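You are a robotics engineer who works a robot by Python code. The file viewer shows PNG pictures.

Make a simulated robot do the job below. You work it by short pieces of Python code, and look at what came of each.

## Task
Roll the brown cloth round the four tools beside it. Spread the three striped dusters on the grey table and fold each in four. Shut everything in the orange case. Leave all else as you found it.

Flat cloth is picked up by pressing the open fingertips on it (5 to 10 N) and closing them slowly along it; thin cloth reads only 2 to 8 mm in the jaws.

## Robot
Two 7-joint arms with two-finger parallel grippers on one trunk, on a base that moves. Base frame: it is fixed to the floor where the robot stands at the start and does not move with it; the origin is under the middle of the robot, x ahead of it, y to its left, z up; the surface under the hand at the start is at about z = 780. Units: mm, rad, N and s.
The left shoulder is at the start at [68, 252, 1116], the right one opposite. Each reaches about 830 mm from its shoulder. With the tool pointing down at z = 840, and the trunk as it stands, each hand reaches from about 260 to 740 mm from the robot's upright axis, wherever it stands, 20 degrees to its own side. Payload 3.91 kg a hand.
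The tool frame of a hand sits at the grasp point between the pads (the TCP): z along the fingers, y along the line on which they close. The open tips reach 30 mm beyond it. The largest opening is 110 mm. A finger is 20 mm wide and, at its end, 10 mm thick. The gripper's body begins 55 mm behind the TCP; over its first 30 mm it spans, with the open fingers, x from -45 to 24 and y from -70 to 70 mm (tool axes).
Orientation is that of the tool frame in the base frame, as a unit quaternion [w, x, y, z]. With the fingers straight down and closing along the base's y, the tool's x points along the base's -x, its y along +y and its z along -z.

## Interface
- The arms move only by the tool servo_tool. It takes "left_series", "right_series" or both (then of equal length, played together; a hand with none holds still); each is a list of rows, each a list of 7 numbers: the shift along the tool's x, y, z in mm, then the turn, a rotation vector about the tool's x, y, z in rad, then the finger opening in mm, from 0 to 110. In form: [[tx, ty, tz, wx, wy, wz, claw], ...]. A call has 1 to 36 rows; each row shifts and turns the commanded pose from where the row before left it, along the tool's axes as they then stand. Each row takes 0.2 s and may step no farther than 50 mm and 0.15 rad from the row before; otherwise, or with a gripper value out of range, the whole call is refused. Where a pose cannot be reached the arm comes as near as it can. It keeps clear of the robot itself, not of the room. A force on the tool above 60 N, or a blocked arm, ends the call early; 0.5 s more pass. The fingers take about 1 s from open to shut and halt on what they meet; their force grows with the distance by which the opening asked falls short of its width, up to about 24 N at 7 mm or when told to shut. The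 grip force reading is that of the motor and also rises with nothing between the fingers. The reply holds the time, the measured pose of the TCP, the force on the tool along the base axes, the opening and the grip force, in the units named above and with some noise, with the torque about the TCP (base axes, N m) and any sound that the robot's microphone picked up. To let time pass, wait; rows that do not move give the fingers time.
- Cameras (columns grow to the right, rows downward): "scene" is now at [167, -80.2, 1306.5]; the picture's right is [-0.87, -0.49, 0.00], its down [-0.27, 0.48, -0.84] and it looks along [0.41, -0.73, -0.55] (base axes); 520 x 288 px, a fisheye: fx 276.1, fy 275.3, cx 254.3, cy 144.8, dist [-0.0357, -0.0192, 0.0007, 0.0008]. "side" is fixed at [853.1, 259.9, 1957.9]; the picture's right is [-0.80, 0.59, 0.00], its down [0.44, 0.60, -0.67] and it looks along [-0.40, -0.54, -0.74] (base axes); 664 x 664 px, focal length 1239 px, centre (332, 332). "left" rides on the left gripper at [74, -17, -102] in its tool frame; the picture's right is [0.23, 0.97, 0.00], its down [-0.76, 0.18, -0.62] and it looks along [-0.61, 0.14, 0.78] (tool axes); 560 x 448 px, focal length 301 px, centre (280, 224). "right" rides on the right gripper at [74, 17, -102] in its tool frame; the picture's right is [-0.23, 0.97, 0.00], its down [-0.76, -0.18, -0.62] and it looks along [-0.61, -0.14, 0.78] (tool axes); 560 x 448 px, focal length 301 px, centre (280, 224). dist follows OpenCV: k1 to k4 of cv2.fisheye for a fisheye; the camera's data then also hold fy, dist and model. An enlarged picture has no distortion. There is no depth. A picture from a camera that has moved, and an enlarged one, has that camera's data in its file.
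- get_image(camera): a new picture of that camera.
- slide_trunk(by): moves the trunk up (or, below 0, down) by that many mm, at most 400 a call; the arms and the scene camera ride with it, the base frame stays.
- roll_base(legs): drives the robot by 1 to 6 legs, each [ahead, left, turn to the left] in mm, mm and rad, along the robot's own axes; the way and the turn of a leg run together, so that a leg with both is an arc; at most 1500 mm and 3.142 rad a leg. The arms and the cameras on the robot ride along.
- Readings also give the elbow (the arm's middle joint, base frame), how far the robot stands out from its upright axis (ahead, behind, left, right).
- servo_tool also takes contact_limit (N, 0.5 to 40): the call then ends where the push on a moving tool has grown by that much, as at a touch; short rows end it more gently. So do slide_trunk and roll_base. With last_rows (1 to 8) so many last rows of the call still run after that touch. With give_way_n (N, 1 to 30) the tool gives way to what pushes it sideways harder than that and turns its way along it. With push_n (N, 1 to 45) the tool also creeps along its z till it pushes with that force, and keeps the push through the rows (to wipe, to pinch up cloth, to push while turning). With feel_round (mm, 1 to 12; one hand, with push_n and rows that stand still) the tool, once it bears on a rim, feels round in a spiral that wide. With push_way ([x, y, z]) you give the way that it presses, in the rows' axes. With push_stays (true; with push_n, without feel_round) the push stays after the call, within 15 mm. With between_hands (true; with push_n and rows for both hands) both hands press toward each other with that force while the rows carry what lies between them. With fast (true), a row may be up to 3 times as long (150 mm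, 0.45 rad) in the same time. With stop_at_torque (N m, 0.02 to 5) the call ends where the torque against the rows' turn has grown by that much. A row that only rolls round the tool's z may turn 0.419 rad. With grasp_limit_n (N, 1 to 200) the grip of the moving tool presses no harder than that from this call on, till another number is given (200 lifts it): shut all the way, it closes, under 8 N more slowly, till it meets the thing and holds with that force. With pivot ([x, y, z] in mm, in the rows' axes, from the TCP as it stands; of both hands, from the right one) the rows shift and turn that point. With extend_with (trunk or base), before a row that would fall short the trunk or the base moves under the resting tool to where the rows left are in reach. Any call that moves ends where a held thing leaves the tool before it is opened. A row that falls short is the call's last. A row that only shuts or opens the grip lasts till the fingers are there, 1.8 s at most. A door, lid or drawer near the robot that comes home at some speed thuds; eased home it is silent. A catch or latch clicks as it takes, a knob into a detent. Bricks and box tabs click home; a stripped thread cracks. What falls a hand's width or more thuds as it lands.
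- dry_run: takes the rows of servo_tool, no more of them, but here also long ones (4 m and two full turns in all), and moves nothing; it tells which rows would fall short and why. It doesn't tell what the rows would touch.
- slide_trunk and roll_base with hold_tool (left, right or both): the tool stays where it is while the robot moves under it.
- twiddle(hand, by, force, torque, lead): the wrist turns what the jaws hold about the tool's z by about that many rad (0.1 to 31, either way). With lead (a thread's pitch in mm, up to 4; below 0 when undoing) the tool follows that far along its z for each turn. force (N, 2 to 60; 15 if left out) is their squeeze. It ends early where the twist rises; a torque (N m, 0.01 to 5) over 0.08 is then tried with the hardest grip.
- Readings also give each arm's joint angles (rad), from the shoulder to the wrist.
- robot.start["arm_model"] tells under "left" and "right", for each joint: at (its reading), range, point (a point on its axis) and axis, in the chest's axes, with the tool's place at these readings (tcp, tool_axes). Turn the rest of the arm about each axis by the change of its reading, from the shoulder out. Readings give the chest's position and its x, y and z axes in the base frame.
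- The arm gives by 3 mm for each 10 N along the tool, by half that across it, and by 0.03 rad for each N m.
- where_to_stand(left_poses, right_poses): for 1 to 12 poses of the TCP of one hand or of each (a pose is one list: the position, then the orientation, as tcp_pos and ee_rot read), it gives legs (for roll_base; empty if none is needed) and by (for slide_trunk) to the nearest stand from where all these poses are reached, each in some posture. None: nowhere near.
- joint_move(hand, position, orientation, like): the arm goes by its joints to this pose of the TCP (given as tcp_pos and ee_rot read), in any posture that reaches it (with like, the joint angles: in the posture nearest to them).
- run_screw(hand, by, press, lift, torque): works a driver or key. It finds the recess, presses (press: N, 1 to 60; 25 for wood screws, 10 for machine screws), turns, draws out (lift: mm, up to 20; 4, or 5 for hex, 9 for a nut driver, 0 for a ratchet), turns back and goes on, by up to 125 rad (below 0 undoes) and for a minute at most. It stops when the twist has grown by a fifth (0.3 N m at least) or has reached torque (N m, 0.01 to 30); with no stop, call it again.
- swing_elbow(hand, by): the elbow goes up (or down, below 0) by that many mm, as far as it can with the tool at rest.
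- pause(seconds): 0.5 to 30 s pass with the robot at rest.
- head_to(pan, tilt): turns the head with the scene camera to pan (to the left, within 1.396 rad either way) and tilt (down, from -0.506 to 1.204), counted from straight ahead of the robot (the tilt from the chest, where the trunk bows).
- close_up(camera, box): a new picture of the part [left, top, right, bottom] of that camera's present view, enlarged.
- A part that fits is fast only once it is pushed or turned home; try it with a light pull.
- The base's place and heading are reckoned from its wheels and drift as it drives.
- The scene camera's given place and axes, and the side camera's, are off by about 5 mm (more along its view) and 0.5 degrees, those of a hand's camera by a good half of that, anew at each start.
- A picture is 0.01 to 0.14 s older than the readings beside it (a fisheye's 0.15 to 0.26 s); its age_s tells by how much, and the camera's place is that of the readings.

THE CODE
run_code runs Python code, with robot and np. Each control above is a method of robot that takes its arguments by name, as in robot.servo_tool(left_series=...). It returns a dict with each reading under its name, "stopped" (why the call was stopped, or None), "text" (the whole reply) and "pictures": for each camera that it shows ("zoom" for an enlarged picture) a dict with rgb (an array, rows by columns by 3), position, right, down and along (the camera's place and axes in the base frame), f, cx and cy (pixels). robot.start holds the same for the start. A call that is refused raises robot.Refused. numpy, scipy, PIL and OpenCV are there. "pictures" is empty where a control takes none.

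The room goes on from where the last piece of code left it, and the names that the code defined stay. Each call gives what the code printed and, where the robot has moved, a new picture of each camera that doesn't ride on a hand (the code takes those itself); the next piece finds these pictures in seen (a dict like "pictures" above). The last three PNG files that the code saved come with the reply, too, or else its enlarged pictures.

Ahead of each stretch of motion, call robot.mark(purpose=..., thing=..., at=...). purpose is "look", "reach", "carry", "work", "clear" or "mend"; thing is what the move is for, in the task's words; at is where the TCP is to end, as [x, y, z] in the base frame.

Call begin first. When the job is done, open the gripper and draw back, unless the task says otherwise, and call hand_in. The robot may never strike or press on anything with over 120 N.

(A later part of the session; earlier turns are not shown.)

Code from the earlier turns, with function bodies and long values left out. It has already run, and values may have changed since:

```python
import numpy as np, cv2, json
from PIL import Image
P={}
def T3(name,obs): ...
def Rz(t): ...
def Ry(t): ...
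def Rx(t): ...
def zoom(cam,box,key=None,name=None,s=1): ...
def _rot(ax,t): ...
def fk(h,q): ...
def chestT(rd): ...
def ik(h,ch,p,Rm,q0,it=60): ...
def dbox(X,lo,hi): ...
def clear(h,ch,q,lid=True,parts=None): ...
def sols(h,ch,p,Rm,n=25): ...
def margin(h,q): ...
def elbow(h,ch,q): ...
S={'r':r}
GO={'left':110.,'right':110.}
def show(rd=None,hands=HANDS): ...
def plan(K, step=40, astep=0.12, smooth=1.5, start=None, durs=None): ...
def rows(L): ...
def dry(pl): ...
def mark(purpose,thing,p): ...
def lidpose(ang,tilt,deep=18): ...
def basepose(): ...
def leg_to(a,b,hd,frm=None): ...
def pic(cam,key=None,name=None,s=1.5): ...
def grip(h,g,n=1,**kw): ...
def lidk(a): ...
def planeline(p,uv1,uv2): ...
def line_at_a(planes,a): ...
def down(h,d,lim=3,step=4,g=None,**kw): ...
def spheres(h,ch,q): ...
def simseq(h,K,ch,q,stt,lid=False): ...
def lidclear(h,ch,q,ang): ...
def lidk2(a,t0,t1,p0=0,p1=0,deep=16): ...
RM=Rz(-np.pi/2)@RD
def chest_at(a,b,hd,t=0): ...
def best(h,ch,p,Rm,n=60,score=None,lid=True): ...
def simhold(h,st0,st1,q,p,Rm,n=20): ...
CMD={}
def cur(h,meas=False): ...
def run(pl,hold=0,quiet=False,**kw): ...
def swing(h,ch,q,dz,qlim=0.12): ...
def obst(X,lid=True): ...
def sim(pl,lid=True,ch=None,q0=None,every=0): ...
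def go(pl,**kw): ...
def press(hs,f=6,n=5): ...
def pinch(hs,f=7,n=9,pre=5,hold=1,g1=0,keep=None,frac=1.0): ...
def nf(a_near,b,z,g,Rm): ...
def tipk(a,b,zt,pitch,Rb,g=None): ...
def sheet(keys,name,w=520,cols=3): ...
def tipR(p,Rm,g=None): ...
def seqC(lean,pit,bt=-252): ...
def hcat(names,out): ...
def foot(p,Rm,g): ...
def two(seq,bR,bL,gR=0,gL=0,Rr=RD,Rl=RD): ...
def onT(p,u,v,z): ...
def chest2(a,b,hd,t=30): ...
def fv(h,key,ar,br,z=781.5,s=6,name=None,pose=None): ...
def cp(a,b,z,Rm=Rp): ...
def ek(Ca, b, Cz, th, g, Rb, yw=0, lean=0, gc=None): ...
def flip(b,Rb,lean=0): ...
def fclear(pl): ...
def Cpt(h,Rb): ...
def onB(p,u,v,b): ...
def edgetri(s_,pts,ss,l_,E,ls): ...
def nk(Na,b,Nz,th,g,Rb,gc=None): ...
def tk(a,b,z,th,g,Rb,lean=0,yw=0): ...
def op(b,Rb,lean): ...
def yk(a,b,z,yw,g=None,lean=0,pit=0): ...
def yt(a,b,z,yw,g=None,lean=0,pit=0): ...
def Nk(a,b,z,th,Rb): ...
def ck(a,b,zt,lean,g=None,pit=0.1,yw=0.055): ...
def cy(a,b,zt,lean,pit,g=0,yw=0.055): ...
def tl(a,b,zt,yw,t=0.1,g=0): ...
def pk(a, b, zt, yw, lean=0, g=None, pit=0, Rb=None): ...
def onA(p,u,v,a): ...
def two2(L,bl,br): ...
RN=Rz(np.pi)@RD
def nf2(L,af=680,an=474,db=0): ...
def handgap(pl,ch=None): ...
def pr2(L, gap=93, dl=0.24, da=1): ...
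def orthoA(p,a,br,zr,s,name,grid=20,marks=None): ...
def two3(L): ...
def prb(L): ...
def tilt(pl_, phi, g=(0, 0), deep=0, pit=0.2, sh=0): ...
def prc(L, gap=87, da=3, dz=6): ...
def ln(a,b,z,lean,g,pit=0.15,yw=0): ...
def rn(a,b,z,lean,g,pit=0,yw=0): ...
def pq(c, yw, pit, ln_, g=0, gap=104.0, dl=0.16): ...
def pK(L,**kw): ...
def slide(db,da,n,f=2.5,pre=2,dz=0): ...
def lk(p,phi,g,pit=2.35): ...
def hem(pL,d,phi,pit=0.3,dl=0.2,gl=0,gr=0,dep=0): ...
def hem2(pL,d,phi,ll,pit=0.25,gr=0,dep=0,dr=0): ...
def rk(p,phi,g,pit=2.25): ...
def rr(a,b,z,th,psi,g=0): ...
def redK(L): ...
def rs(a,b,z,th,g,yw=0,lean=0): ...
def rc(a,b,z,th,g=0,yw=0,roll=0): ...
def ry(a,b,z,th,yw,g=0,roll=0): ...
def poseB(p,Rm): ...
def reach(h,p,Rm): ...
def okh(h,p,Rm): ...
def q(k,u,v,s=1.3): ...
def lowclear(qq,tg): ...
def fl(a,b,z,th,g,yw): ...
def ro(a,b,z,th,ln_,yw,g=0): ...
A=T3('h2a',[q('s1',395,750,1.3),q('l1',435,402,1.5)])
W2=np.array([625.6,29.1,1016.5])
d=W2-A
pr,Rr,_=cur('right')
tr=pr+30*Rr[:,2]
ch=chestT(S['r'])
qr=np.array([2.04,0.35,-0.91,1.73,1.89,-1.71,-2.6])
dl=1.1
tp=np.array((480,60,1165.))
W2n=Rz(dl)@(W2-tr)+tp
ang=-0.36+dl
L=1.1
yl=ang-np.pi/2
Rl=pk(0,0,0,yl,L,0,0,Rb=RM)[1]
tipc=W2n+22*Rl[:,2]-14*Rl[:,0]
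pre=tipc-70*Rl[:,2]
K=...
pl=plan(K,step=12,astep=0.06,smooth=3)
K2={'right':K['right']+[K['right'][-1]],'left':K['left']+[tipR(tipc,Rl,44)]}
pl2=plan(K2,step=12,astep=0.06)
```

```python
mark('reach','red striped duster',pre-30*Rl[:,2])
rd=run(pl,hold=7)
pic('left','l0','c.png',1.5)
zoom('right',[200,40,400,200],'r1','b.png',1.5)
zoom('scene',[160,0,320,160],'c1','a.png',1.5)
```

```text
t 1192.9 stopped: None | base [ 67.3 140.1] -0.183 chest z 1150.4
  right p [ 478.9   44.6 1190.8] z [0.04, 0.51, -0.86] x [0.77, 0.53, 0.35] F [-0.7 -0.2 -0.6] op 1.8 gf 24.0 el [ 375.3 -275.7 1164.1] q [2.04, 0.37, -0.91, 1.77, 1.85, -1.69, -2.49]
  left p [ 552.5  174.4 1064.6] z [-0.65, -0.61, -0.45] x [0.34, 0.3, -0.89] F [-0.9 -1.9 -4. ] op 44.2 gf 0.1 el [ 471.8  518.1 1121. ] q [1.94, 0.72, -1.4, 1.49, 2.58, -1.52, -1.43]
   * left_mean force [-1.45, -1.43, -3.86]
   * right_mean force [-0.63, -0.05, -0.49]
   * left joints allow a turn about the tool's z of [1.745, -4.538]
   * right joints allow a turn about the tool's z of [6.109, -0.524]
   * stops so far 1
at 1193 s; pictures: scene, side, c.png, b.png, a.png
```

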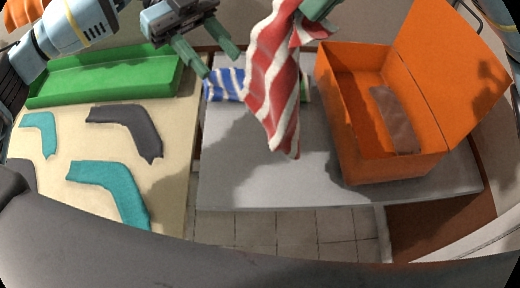

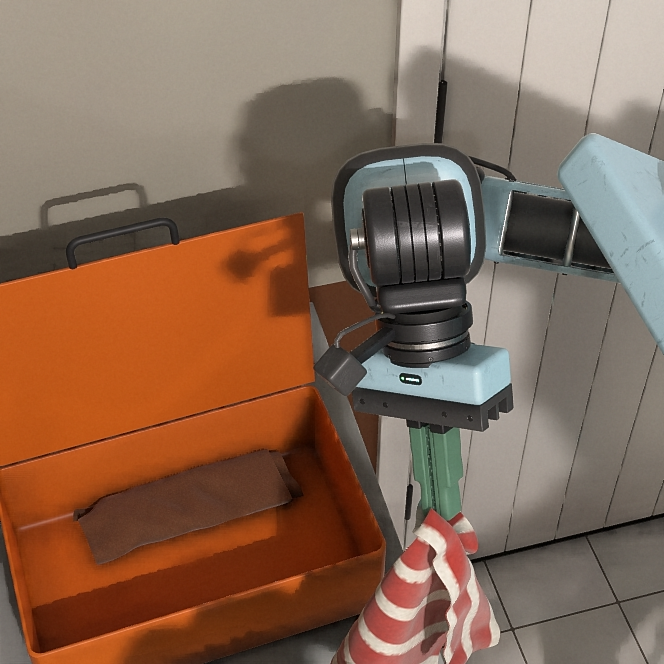

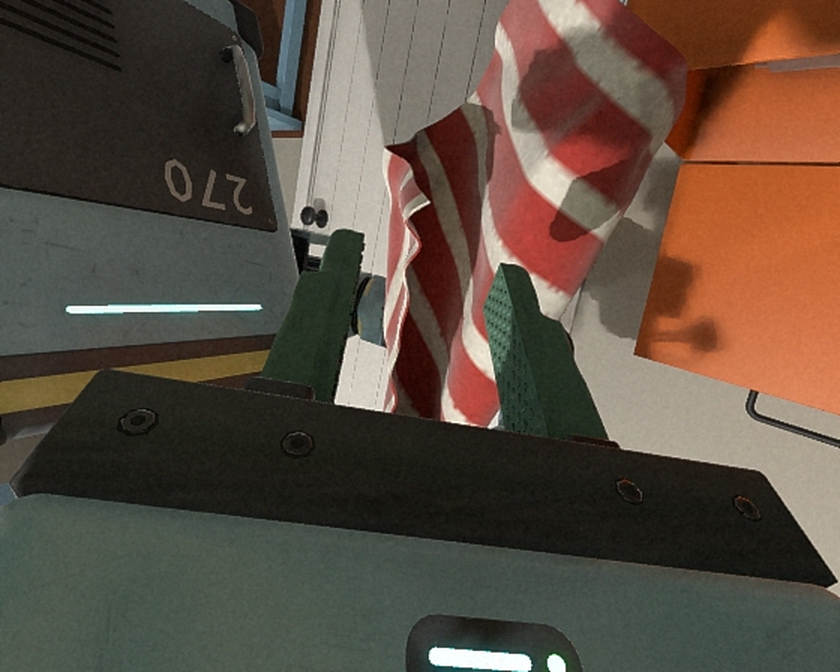

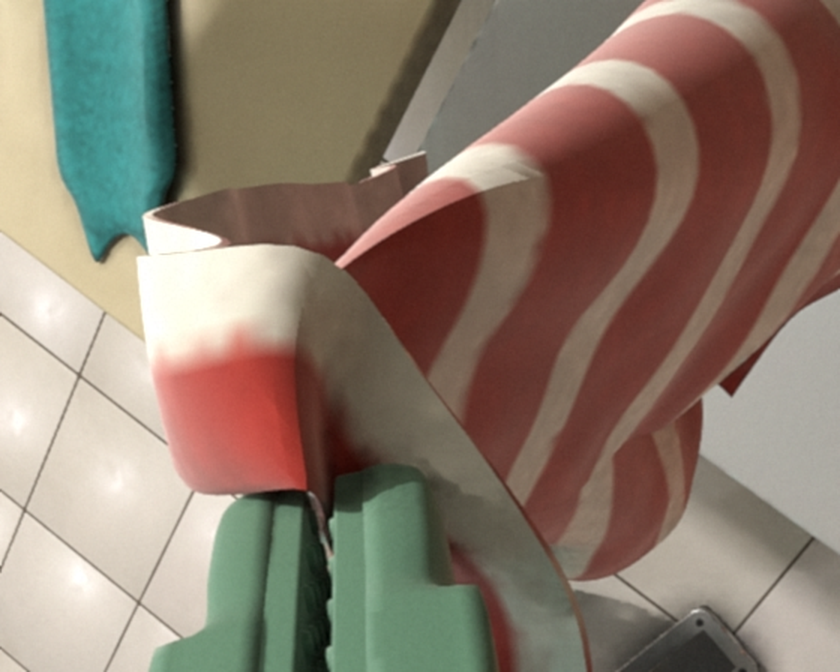

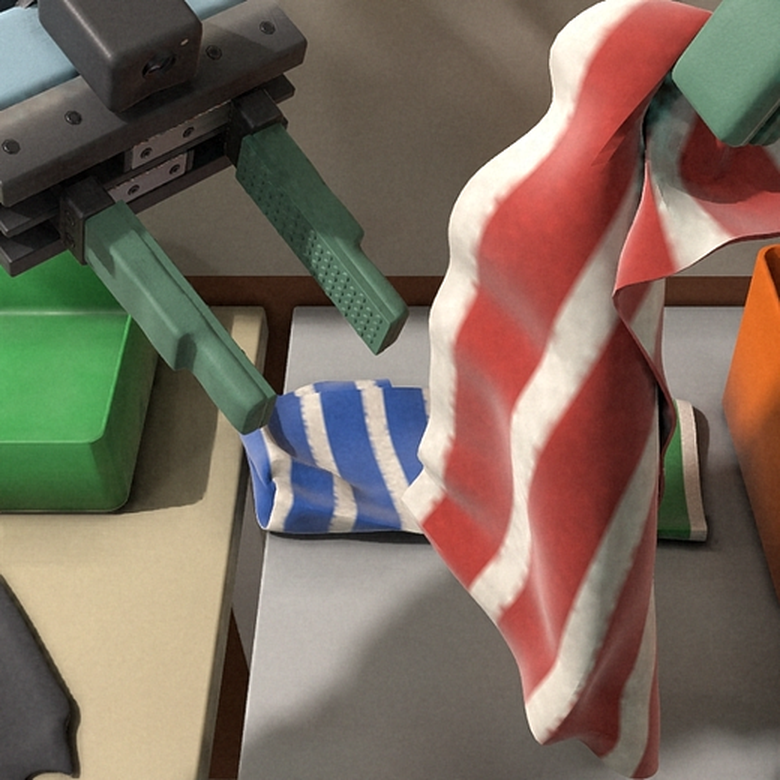

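```python
X=T3('W2',[q('l0',430,203,1.5),q('r1',425,152,1.5),q('c1',401,498,1.5)])
X1=T3('W2 lr',[q('l0',430,203,1.5),q('r1',425,152,1.5)])
X2=T3('W2 lc',[q('l0',430,203,1.5),q('c1',401,498,1.5)])
pL,RL,_=cur('left',True)
for x in (X,X1,X2): print(RL.T@(x-pL))
zoom('left',[230,70,350,200],'l1','c.png',1.5)
```

```text
W2 [ 504.8  128.1 1026.4] [1.5 0.9 1.8]
W2 lr [ 504.8  126.7 1027.1] [0.4 0.4]
W2 lc [ 505.7  129.  1026.4] [1.5 1.5]
[ 3.9  1.6 76.5]
[ 2.9  2.6 77.1]
[ 4.5  1.5 75.5]
at 1193 s; pictures: c.png
```

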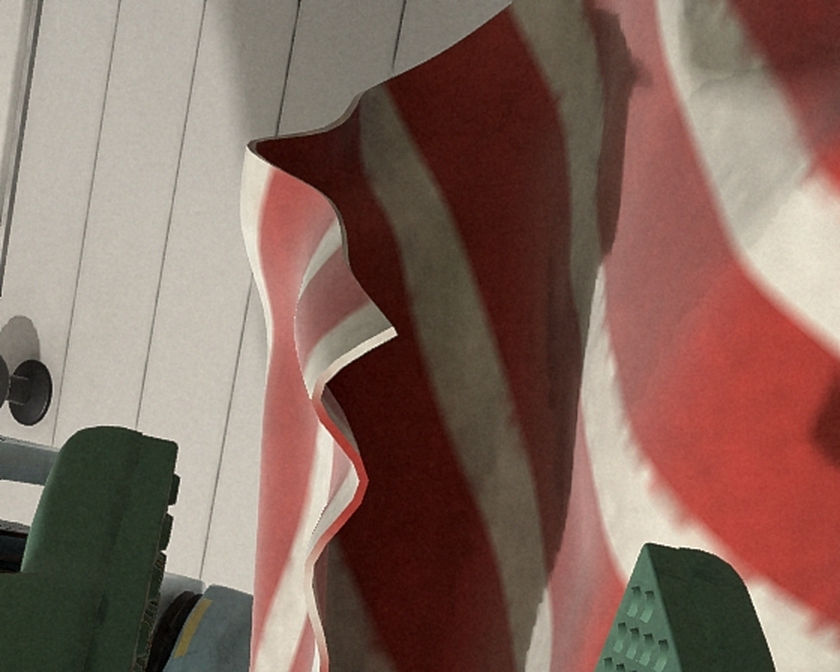

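```python
pL,RL,_=cur('left')
tg=pL+RL@np.array([-7.5,-3,68])
mark('reach','red striped duster',tg)
pl=plan({'left':[(pL+RL@np.array([-6,-3,35]),RL,40),(tg,RL,30)]},step=14,smooth=1.5);sim(pl)
rd=run(pl,quiet=True)
zoom('left',[200,110,380,290],'l1','c.png',1.2)
zoom('scene',[200,30,300,130],'c1','a.png',1.3)
```

```text
sim left worst (189, 'wallB', 'wrist', 0) arm (189, 'wallB', 'wrist', 0) ok True q [1.89, 0.7, -1.43, 1.67, 2.54, -1.33, -1.37]
at 1195 s; pictures: scene, side, c.png, a.png
```

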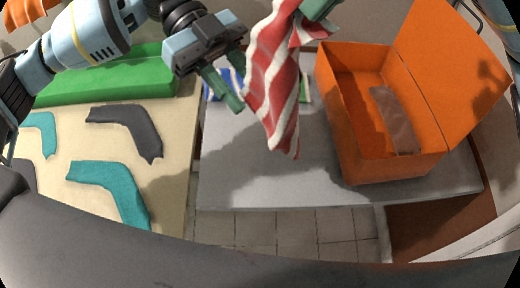

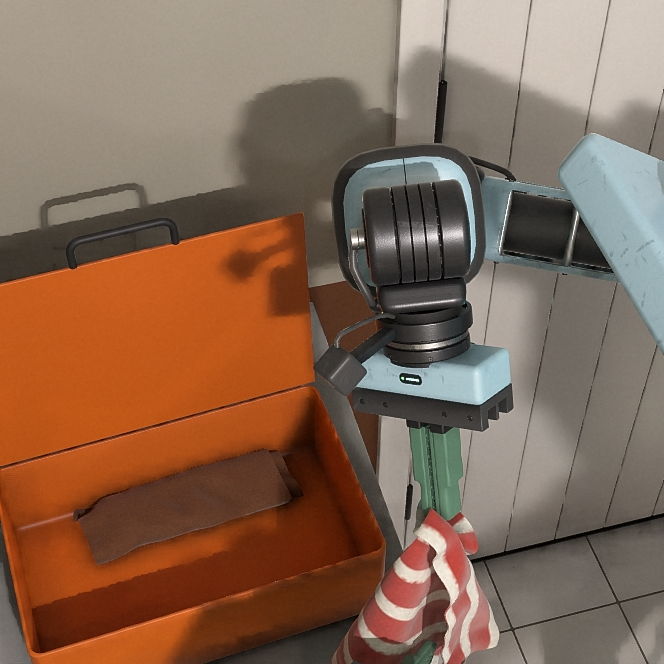

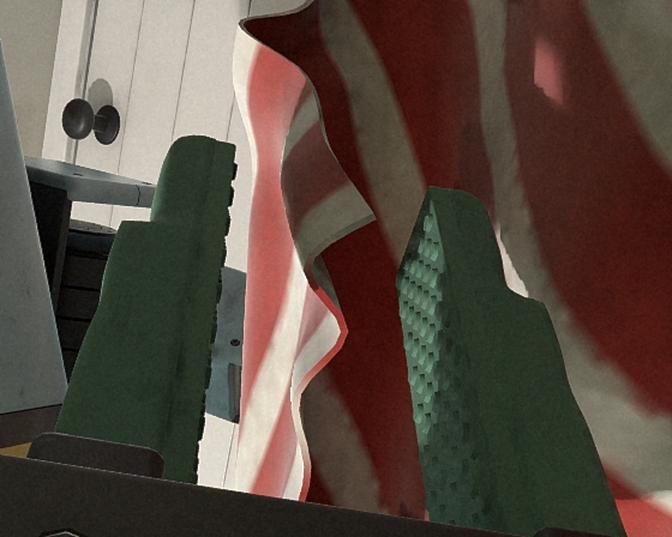

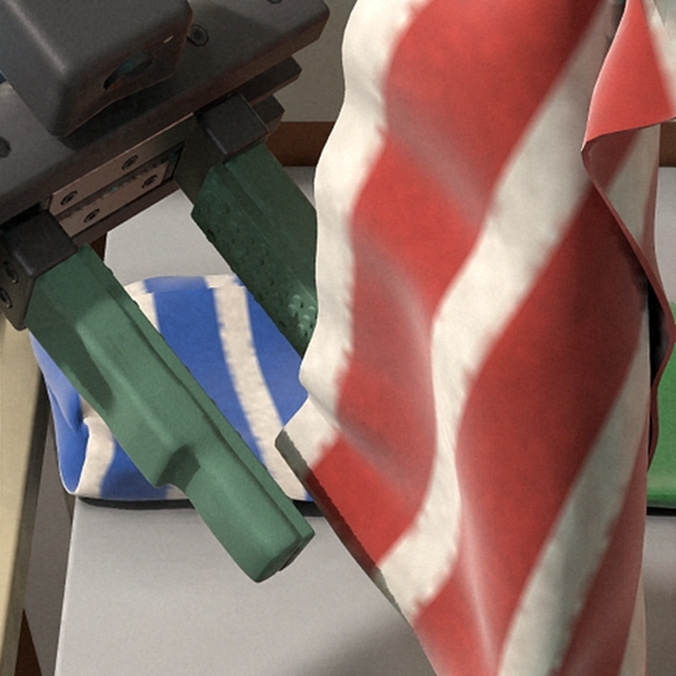

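```python
X=T3('W2',[q('l1',375,220,1.2),q('c1',276,440,1.3)]);pL,RL,_=cur('left',True);print(RL.T@(X-pL))
X=T3('st2',[q('l1',318,112,1.2),q('c1',377,568,1.3)]);print(RL.T@(X-pL))
```

```text
W2 [ 507.5  129.  1026.3] [0.6 0.6]
[13.1  5.9  5.7]
st2 [ 478.8  109.  1013.1] [2.2 2.2]
[ 9.1  1.1 42.5]
at 1195 s; pictures: none, as the robot has not moved
```

```python
mark('reach','red striped duster',pL)
rd=robot.servo_tool(left_series=[[-2,0,0,0,0,0,14],[0,0,0,0,0,0,0],[0,0,0,0,0,0,0]]);S['r']=rd;GO['left']=0;CMD.pop('left',None);show(rd,['left'])
zoom('scene',[200,30,300,130],'c1','a.png',1.1)
```

```text
t 1195.6 stopped: None | base [ 67.3 140.1] -0.183 chest z 1150.4
  left p [ 502.8  132.9 1042.7] z [-0.65, -0.61, -0.45] x [0.34, 0.3, -0.89] F [-0.3 -1.9 -3.6] op 2.1 gf 23.9 el [ 472.5  513.1 1104.9] q [1.88, 0.7, -1.4, 1.68, 2.52, -1.33, -1.35]
   * left_mean force [-1.11, -1.6, -3.56]
   * right_mean force [-0.63, -0.03, -0.47]
   * left joints allow a turn about the tool's z of [1.92, -4.538]
   * stops so far 1
at 1196 s; pictures: scene, side, a.png
```

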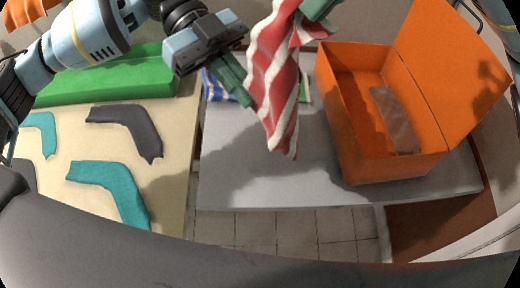

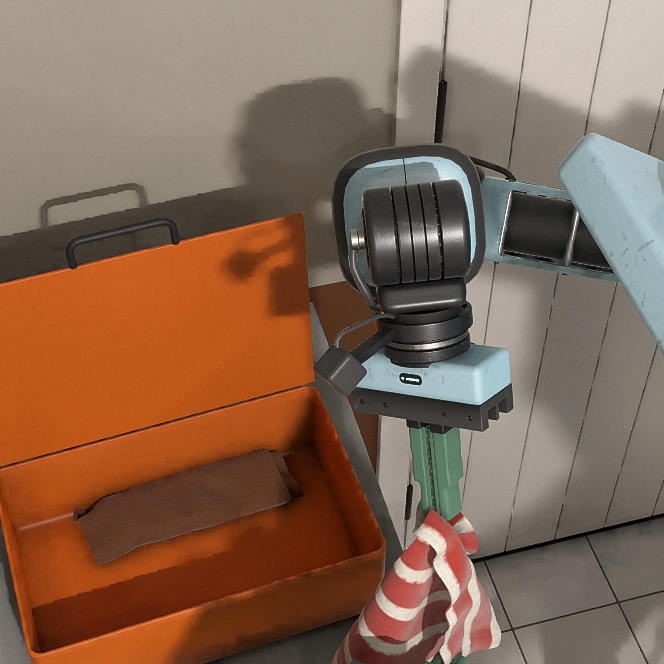

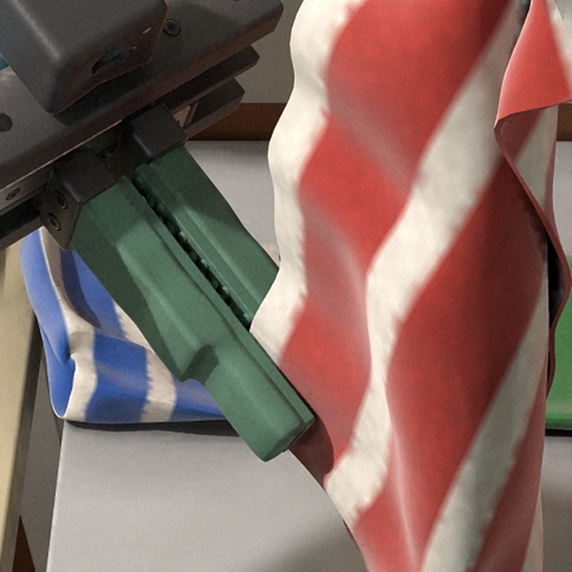

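```python
K={'right':[ro(480,95,1130,0.1,-0.35,1.95,0),ro(481,135,1090,0.15,-0.2,1.7,0),ro(482,165,1065,0.2,-0.1,np.pi/2,0)],
   'left':[pk(565,150,1050,-1.05,0.8,0,0,Rb=RM),pk(630,165,1060,-1.35,0.4,0,0,Rb=RM),pk(660,168,1065,-np.pi/2,0.05,0,0,Rb=RM)]}
pl=plan(K,step=18,astep=0.09,smooth=2);print(len(pl['left']));sim(pl,every=4);handgap(pl);dry(pl)
print([round(np.linalg.norm((l[0]+30*l[1][:,2])-(r[0]+30*r[1][:,2]))) for l,r in zip(pl['left'],pl['right'])])
```

```text
19
    right 0 True [ 478.9   44.6 1190.8] el [ 375.6 -275.6 1164.5] [2.04, 0.37, -0.91, 1.77, 1.85, -1.69, -2.49] (66, 'lid', 'elbow')
    right 4 True [ 477.9   67.2 1172.3] el [ 383.1 -257.9 1175.6] [2.09, 0.31, -1.0, 1.79, 1.79, -1.69, -2.29] (73, 'lid', 'elbow')
    right 8 True [ 477.    97.8 1146.5] el [ 393.3 -228.3 1187.2] [2.13, 0.22, -1.11, 1.78, 1.71, -1.7, -2.04] (90, 'lid', 'elbow')
    right 12 True [ 476.6  128.  1120.2] el [ 401.7 -195.1 1193.4] [2.15, 0.12, -1.2, 1.76, 1.64, -1.7, -1.82] (113, 'lid', 'elbow')
    right 16 True [ 476.2  155.5 1099.2] el [ 406.7 -162.  1198.2] [2.18, 0.03, -1.28, 1.72, 1.57, -1.71, -1.66] (140, 'lid', 'elbow')
    right 18 True [ 476.1  162.  1094.3] el [ 407.4 -153.4 1199.1] [2.18, 0.0, -1.3, 1.7, 1.56, -1.71, -1.63] (148, 'lid', 'elbow')
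 sim right worst (66, 'lid', 'elbow', 0) arm (66, 'lid', 'elbow', 0) ok True q [2.18, 0.0, -1.3, 1.7, 1.56, -1.71, -1.63]
    left 0 True [ 503.1  133.5 1043.4] el [ 472.3  514.2 1105.4] [1.88, 0.7, -1.39, 1.68, 2.52, -1.33, -1.35] (217, 'table', 'cam')
    left 4 True [ 548.5  148.8 1058.9] el [ 487.2  482.4 1134.9] [1.99, 0.6, -1.42, 1.45, 2.45, -1.59, -1.44] (177, 'rail', 'wrist')
    left 8 True [ 600.7  162.7 1075.8] el [ 498.4  434.7 1172.1] [2.12, 0.46, -1.46, 1.17, 2.28, -1.84, -1.65] (116, 'rail', 'wrist')
    left 12 True [ 638.9  167.2 1087. ] el [ 498.8  400.3 1202.1] [2.21, 0.35, -1.52, 1.04, 2.05, -1.91, -1.92] (97, 'rail', 'wrist')
    left 16 True [ 657.5  167.9 1093.5] el [ 494.1  408.5 1220.4] [2.28, 0.37, -1.55, 1.18, 1.85, -1.81, -2.07] (124, 'rail', 'wrist')
    left 18 True [ 661.5  168.  1095. ] el [ 492.8  412.5 1223.8] [2.29, 0.38, -1.56, 1.22, 1.81, -1.78, -2.09] (127, 'rail', 'cam')
 sim left worst (97, 'rail', 'wrist', 12) arm (97, 'rail', 'wrist', 12) ok True q [2.29, 0.38, -1.56, 1.22, 1.81, -1.78, -2.09]
 hand gap (49, 18, 'fore', 'cam')
dry 18 rows: every row is in reach
[146, 144, 138, 132, 128, 126, 127, 129, 131, 135, 140, 146, 153, 158, 162, 167, 172, 176, 178]
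at 1196 s; pictures: scene, side
```

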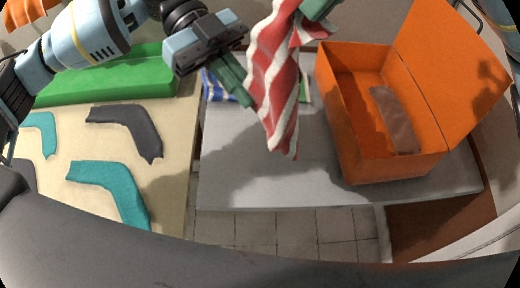

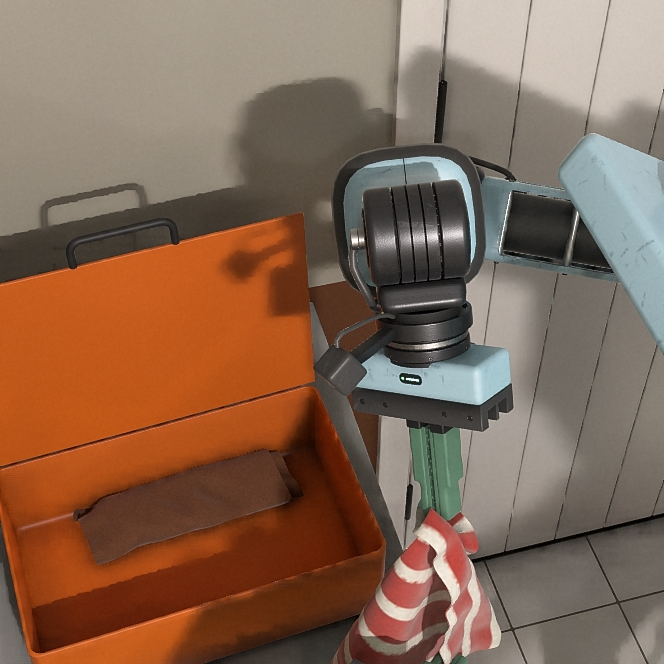

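```python
mark('carry','red striped duster',(661,168,1095))
rd=run(pl,hold=5)
pic('left','l0','c.png',1.3);pic('right','r0','d.png',1.3);hcat(['c.png','d.png'],'e.png')
zoom('scene',[150,10,330,190],'c1','a.png',1.5)
Image.open('e.png').save('e.png')
```

```text
t 1200.3 stopped: None | base [ 67.3 140.1] -0.183 chest z 1151.4
  right p [ 475.7  161.9 1094.2] z [0.19, 0.1, -0.98] x [0.98, -0.0, 0.19] F [-0.7 -0.2 -0.3] op 1.8 gf 23.8 el [ 406.9 -153.4 1198.9] q [2.18, 0.0, -1.3, 1.7, 1.56, -1.71, -1.62]
  left p [ 661.4  166.5 1093.8] z [-0.06, 0.0, -1.0] x [1.0, 0.0, -0.06] F [-1.   0.1 -0.7] op 2.1 gf 24.4 el [ 493.5  410.  1222.1] q [2.28, 0.38, -1.56, 1.22, 1.8, -1.78, -2.09]
   * left_mean force [-0.98, 0.24, -0.56]
   * right_mean force [-0.66, -0.02, -0.33]
   * left joints allow a turn about the tool's z of [0.873, -5.411]
   * right joints allow a turn about the tool's z of [4.538, -1.396]
   * stops so far 1
at 1201 s; pictures: scene, side, d.png, a.png, e.png
```

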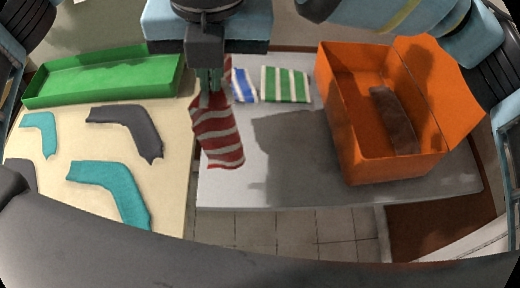

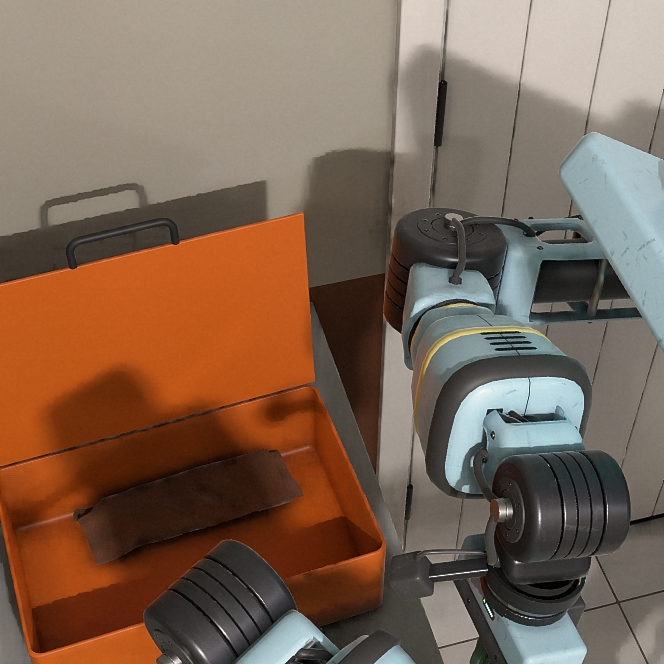

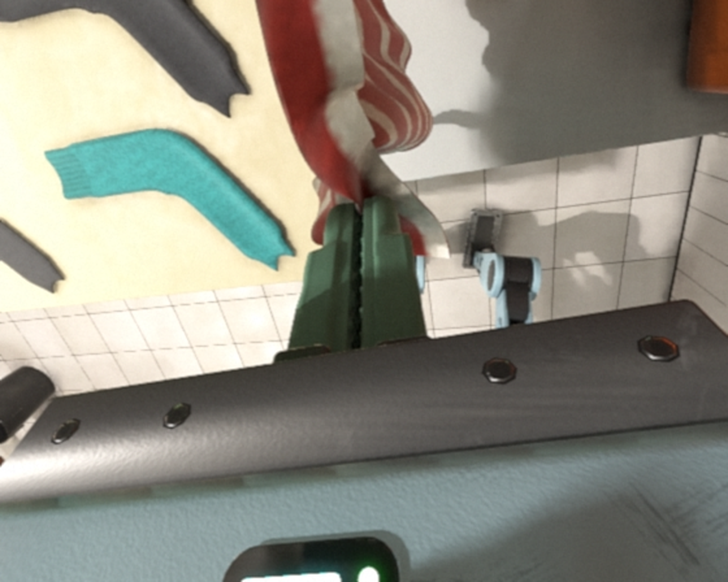

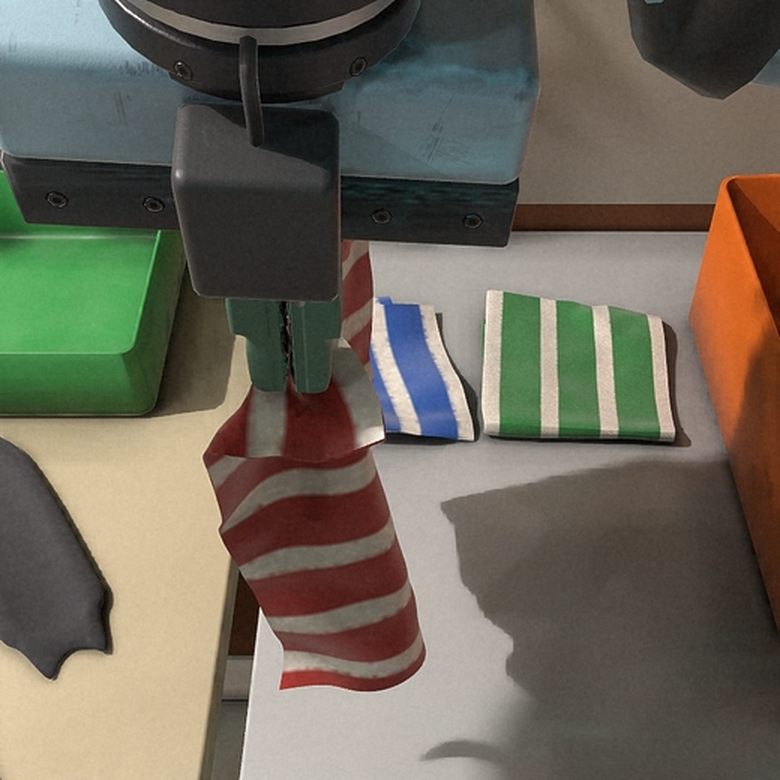

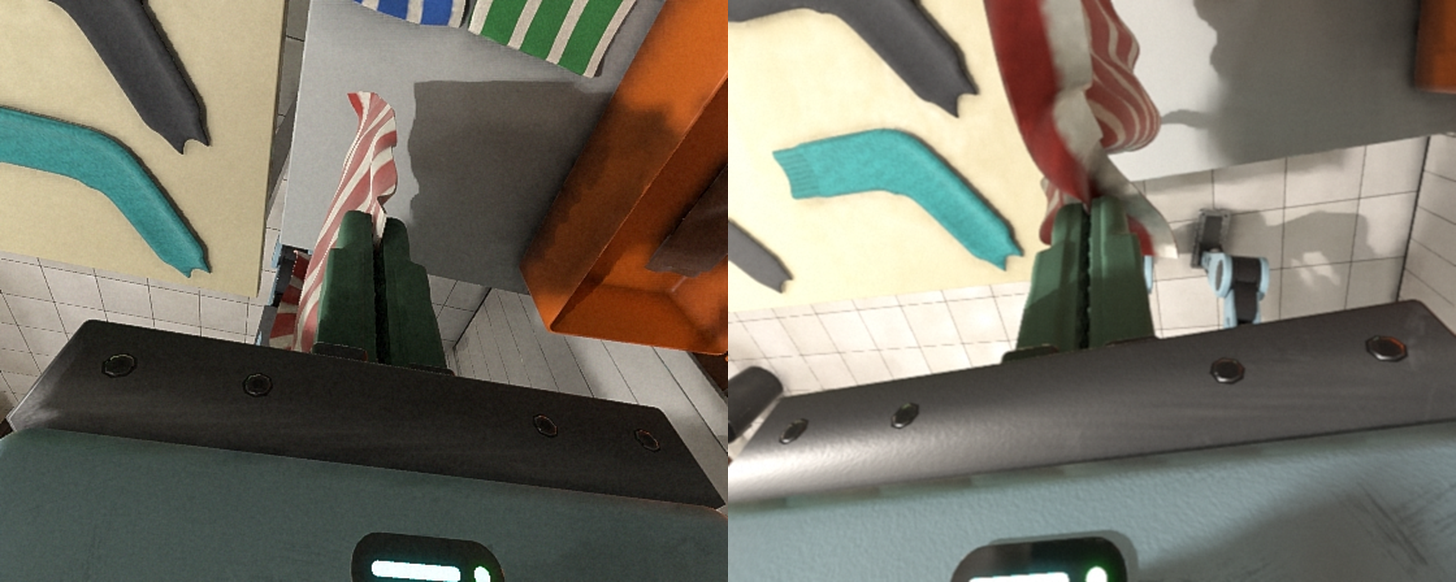

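```python
def rN(a,b,z,lean,g,pit=0.2,yw=0): return tipR((a,b,z),Rz(yw)@Rx(-lean)@Ry(-pit)@RN,g)
KL=[ln(671,228,1040,0,0,0.0),ln(672,215,1003,-0.05,0,0.03),ln(672,135,897,-0.15,0,0.1),ln(672,50,842,0,0,0.12),ln(672,10,816,0.12,0,0.12),ln(672,0,800,0.17,0,0.12)]
KR=[rN(484,228,1035,-0.15,0),rN(484,215,995,-0.2,0),rN(484,140,885,-0.25,0),rN(484,60,830,-0.2,0),rN(484,25,806,-0.05,0,0.15),rN(484,18,792,0,0,0.1)]
pl=plan({'left':KL,'right':KR},step=[25,20,25,25,20,14],astep=0.09,smooth=2);print(len(pl['left']));sim(pl,every=4);handgap(pl);dry(pl)
for z in (830,850,870): print(onT(P['c1'],280/1.5,688/1.5,z),onT(P['c1'],425/1.5,655/1.5,z),onT(P['l0'],347/1.3,94/1.3,z))
```

```text
21
    left 0 True [ 661.4  166.5 1093.8] el [ 493.4  410.4 1222.5] [2.28, 0.38, -1.55, 1.21, 1.8, -1.78, -2.09] (128, 'rail', 'cam')
    left 4 True [ 670.4  221.1 1064.9] el [ 486.4  463.  1207.8] [2.25, 0.54, -1.58, 1.37, 1.73, -1.72, -2.12] (141, 'rail', 'wrist')
    left 8 True [670.3 182.7 993.4] el [ 498.3  429.3 1181.4] [2.16, 0.44, -1.66, 1.38, 1.61, -1.62, -2.03] (150, 'wallB', 'cam')
    left 12 True [668.9 118.7 919.1] el [ 505.1  365.2 1146. ] [2.05, 0.25, -1.73, 1.25, 1.5, -1.51, -1.96] (140, 'caseL', 'body')
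    left 16 True [668.4  40.4 864.8] el [ 497.6  312.3 1106.2] [1.93, 0.09, -1.71, 1.06, 1.46, -1.32, -1.96] (58, 'caseL', 'body')
    left 20 True [668.4   5.  829.4] el [ 489.6  295.8 1078.1] [1.84, 0.03, -1.68, 0.96, 1.44, -1.17, -1.99] (22, 'caseL', 'body')
 sim left worst (22, 'caseL', 'body', 20) arm (109, 'caseL', 'wrist', 20) ok True q [1.84, 0.03, -1.68, 0.96, 1.44, -1.17, -1.99]
    right 0 True [ 475.7  161.9 1094.2] el [ 407.4 -153.7 1199.2] [2.18, 0.0, -1.3, 1.7, 1.56, -1.71, -1.62] (148, 'lid', 'elbow')
    right 4 True [ 477.9  216.7 1058.9] el [ 411.6 -113.  1179.6] [2.12, -0.12, -1.36, 1.62, 1.47, -1.61, -1.58] (177, 'lid', 'elbow')
    right 8 True [478.  180.8 982.8] el [ 410.7 -164.7 1128.1] [1.98, 0.03, -1.46, 1.79, 1.34, -1.48, -1.55] (122, 'lid', 'elbow')
    right 12 True [478.  121.1 906.2] el [ 390.8 -228.1 1082.6] [1.85, 0.23, -1.56, 1.92, 1.2, -1.35, -1.59] (74, 'lid', 'elbow')
    right 16 True [478.5  46.3 852.8] el [ 364.4 -279.7 1067. ] [1.8, 0.4, -1.65, 1.97, 1.14, -1.32, -1.7] (56, 'caseL', 'body')
    right 20 True [481.   18.  821.9] el [ 368.5 -271.2 1065.2] [1.8, 0.37, -1.72, 1.87, 1.2, -1.4, -1.77] (35, 'caseL', 'body')
 sim right worst (35, 'caseL', 'body', 20) arm (63, 'lid', 'elbow', 15) ok True q [1.8, 0.37, -1.72, 1.87, 1.2, -1.4, -1.77]
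 hand gap (36, 20, 'body', 'cam')
dry 20 rows: every row is in reach
[494.1 200.8 830. ] [511.8 126.4 830. ] [641.5 180.8 830. ]
[483.5 197.1 850. ] [500.5 125.9 850. ] [646.9 181.  850. ]
[472.9 193.5 870. ] [489.2 125.4 870. ] [652.4 181.1 870. ]
at 1201 s; pictures: scene, side
```

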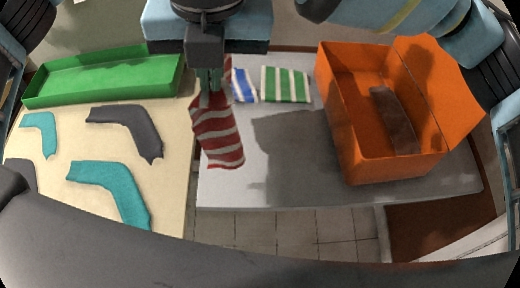

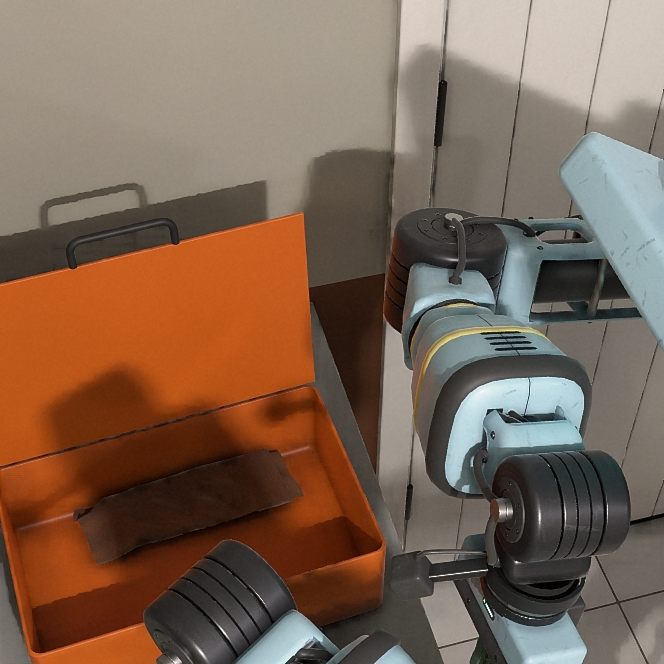

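```python
KL=[ln(668,200,1048,0,0,0.0),ln(672,212,1020,0,0,0.03)]
KR=[rN(483,200,1048,0.2,0,0.15),rN(483,212,1018,0.4,0,0.1)]
pl=plan({'left':KL,'right':KR},step=12,astep=0.07,smooth=2);print(len(pl['left']));sim(pl);handgap(pl);dry(pl)
mark('carry','red striped duster',pl['left'][-1][0])
rd=run(pl,hold=4)
pic('left','l0','c.png',1.3);pic('right','r0','d.png',1.3);hcat(['c.png','d.png'],'e.png')
zoom('scene',[120,30,300,210],'c1','a.png',1.5)
Image.open('e.png').save('e.png')
```

```text
11
 sim left worst (128, 'rail', 'cam', 0) arm (132, 'rail', 'wrist', 0) ok True q [2.23, 0.54, -1.59, 1.4, 1.7, -1.67, -2.09]
 sim right worst (148, 'lid', 'elbow', 0) arm (148, 'lid', 'elbow', 0) ok False q [2.21, -0.37, -1.5, 1.27, 1.58, -1.98, -1.73]
 hand gap (6, 7, 'fore', 'cam')
dry 10 rows: right hand would fall short: row 5, 6, 7, 8, 9 (row 5: the arm would meet the robot's body; short by 5.0 mm and 0.035 rad; no clear posture reaches the last pose from here; it does with the base 0.0 mm ahead and 100.0 to the left; it does with the tool turned by [0.489, -0.157, 0.052] rad about the base axes; with extend_with the robot looks for a place from which the rows are in reach)
t 1202.8 stopped: None | base [ 67.3 140.1] -0.183 chest z 1147.4
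  left p [ 666.5  194.3 1079.7] z [-0.01, 0.0, -1.0] x [1.0, -0.0, -0.01] F [-1.   0.1 -0.1] op 2.1 gf 23.9 el [ 489.6  440.5 1218. ] q [2.3, 0.47, -1.6, 1.31, 1.78, -1.73, -2.1]
  right p [ 478.2  194.8 1081.2] z [0.17, -0.12, -0.98] x [0.99, 0.02, 0.16] F [-0.6 -0.2 -0.4] op 1.8 gf 24.2 el [ 398.2  -85.  1235.9] q [2.34, -0.2, -1.47, 1.47, 1.68, -1.75, -1.67]
   * right hand out of reach, approached as far as the arm can row 5 (row 5: the arm would meet the robot's body; short by 5.0 mm and 0.035 rad)
   * left joints allow a turn about the tool's z of [0.873, -5.236]
   * right joints allow a turn about the tool's z of [0.175, -1.222]
   * stops so far 1
at 1204 s; pictures: scene, side, d.png, a.png, e.png
```

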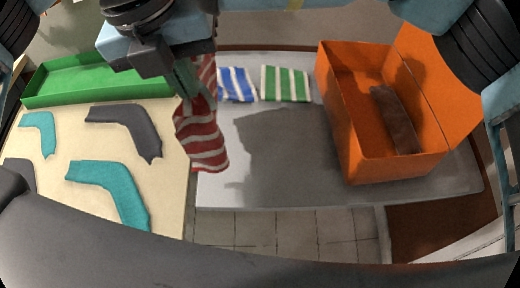

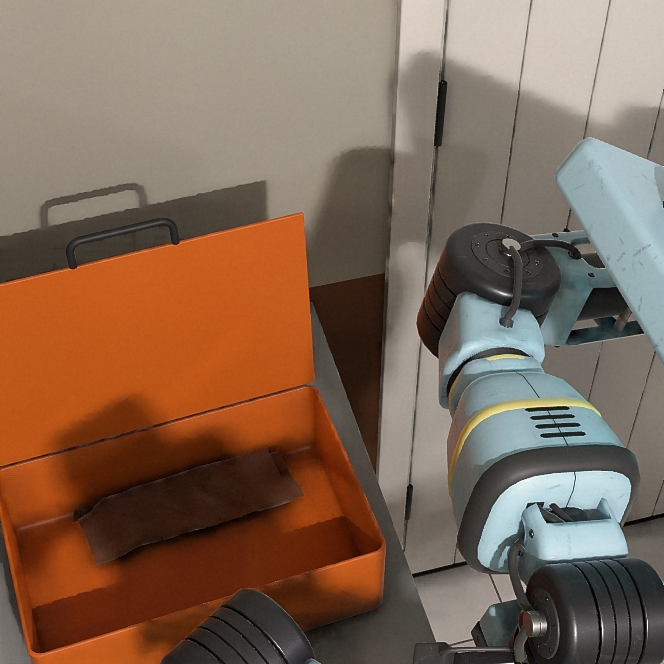

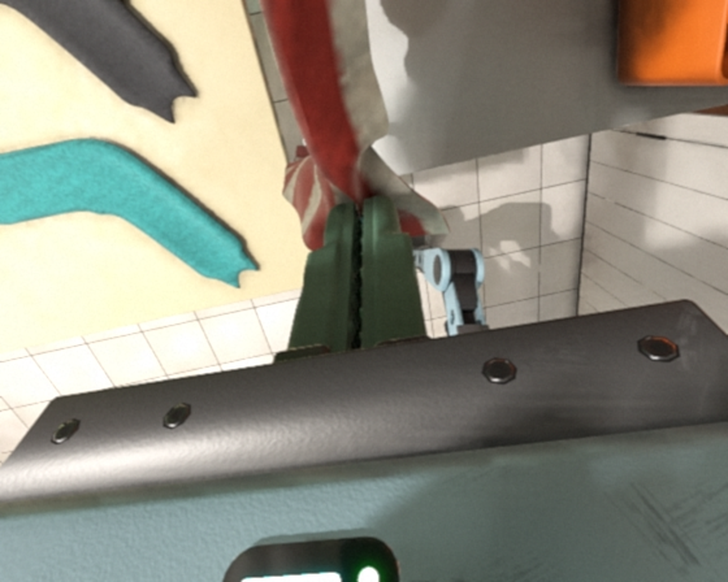

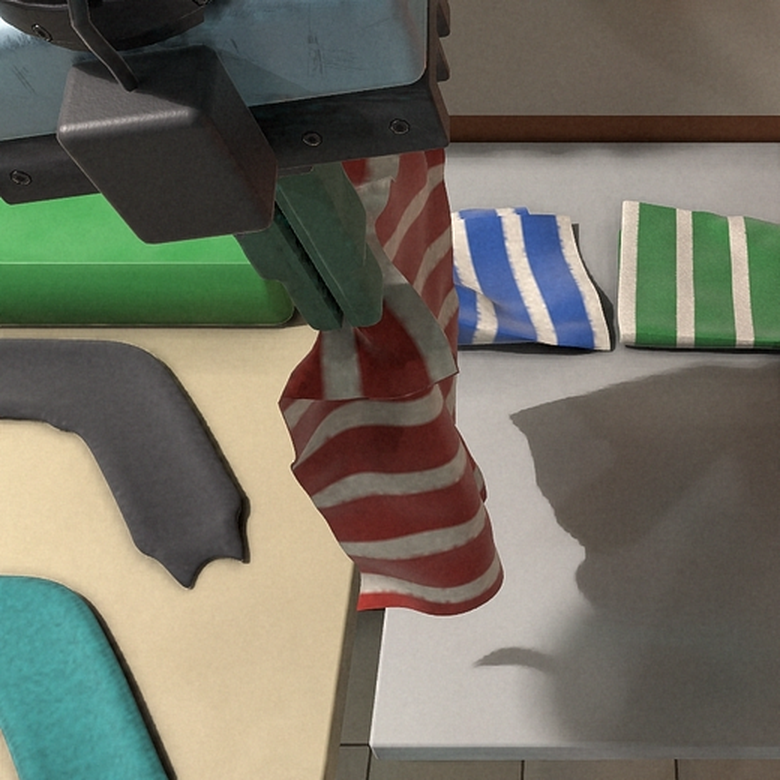

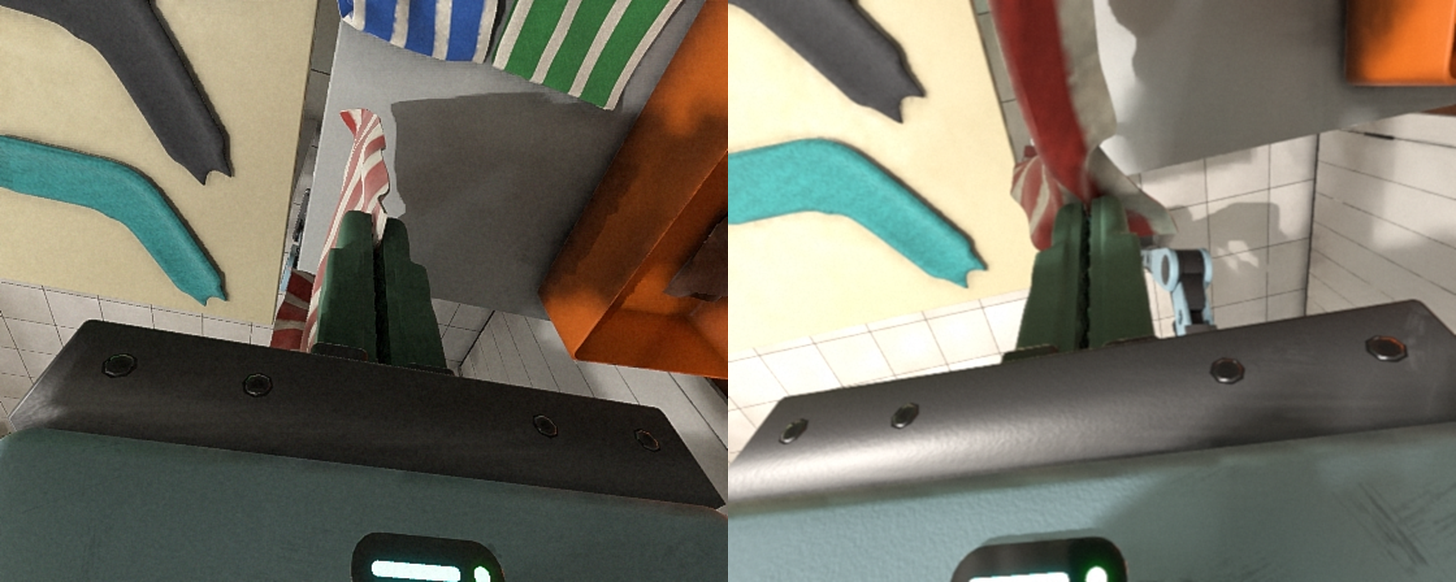

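```python
def safe(pl,gap=10,m=5):
    a=sim(pl);g=handgap(pl) if len(pl)==2 else 999;d=dry(pl)
    ok=bool(a>m and g>gap and d);print('SAFE' if ok else 'NOT SAFE');return ok
KL=[ln(671,232,1040,0,0,0.05),ln(672,226,1006,-0.05,0,0.08),ln(672,142,900,-0.15,0,0.12),ln(672,55,845,0,0,0.12),ln(672,14,818,0.12,0,0.12),ln(672,2,803,0.15,0,0.12)]
KR=[rN(483,238,1035,-0.2,0,0.15),rN(483,234,995,-0.22,0,0.12),rN(483,146,890,-0.25,0,0.1),rN(483,56,833,-0.2,0,0.1),rN(483,16,808,-0.02,0,0.08),rN(483,6,797,0.03,0,0.05)]
pl=plan({'left':KL,'right':KR},step=[14,16,25,25,20,14],astep=0.09,smooth=2);print(len(pl['left']))
if safe(pl):
    mark('work','red striped duster',pl['left'][-1][0])
    rd=run(pl,hold=2)
    pic('left','l0','c.png',1.3);pic('right','r0','d.png',1.3);hcat(['c.png','d.png'],'e.png')
    zoom('scene',[170,60,350,240],'c1','a.png',1.5)
    Image.open('e.png').save('e.png')
```

```text
23
 sim left worst (23, 'caseL', 'body', 22) arm (111, 'caseL', 'wrist', 22) ok True q [1.88, 0.03, -1.7, 0.97, 1.47, -1.18, -1.98]
 sim right worst (26, 'caseL', 'body', 22) arm (59, 'lid', 'elbow', 17) ok True q [1.91, 0.37, -1.8, 1.86, 1.32, -1.36, -1.79]
 hand gap (21, 0, 'fore', 'cam')
dry 22 rows: every row is in reach
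SAFE
t 1210.4 stopped: None | base [ 67.3 140.1] -0.183 chest z 1150.6
  left p [669.5   6.1 832.8] z [0.12, -0.15, -0.98] x [0.99, 0.01, 0.12] F [-0.5  0.4  0. ] op 2.1 gf 23.8 el [ 489.5  294.1 1079.9] q [1.86, 0.03, -1.68, 0.96, 1.44, -1.19, -2.0]
  right p [481.8   6.6 826.9] z [0.05, -0.03, -1.0] x [1.0, -0.0, 0.05] F [-0.5 -0.4 -0.4] op 1.8 gf 24.0 el [ 376.4 -270.  1099. ] q [1.92, 0.36, -1.83, 1.85, 1.33, -1.34, -1.78]
   * left_mean force [-0.07, 0.47, -0.36]
   * right_mean force [-0.58, -0.18, -0.42]
   * left joints allow a turn about the tool's z of [0.873, -5.061]
   * right joints allow a turn about the tool's z of [5.061, -1.222]
   * stops so far 1
at 1211 s; pictures: scene, side, d.png, a.png, e.png
```

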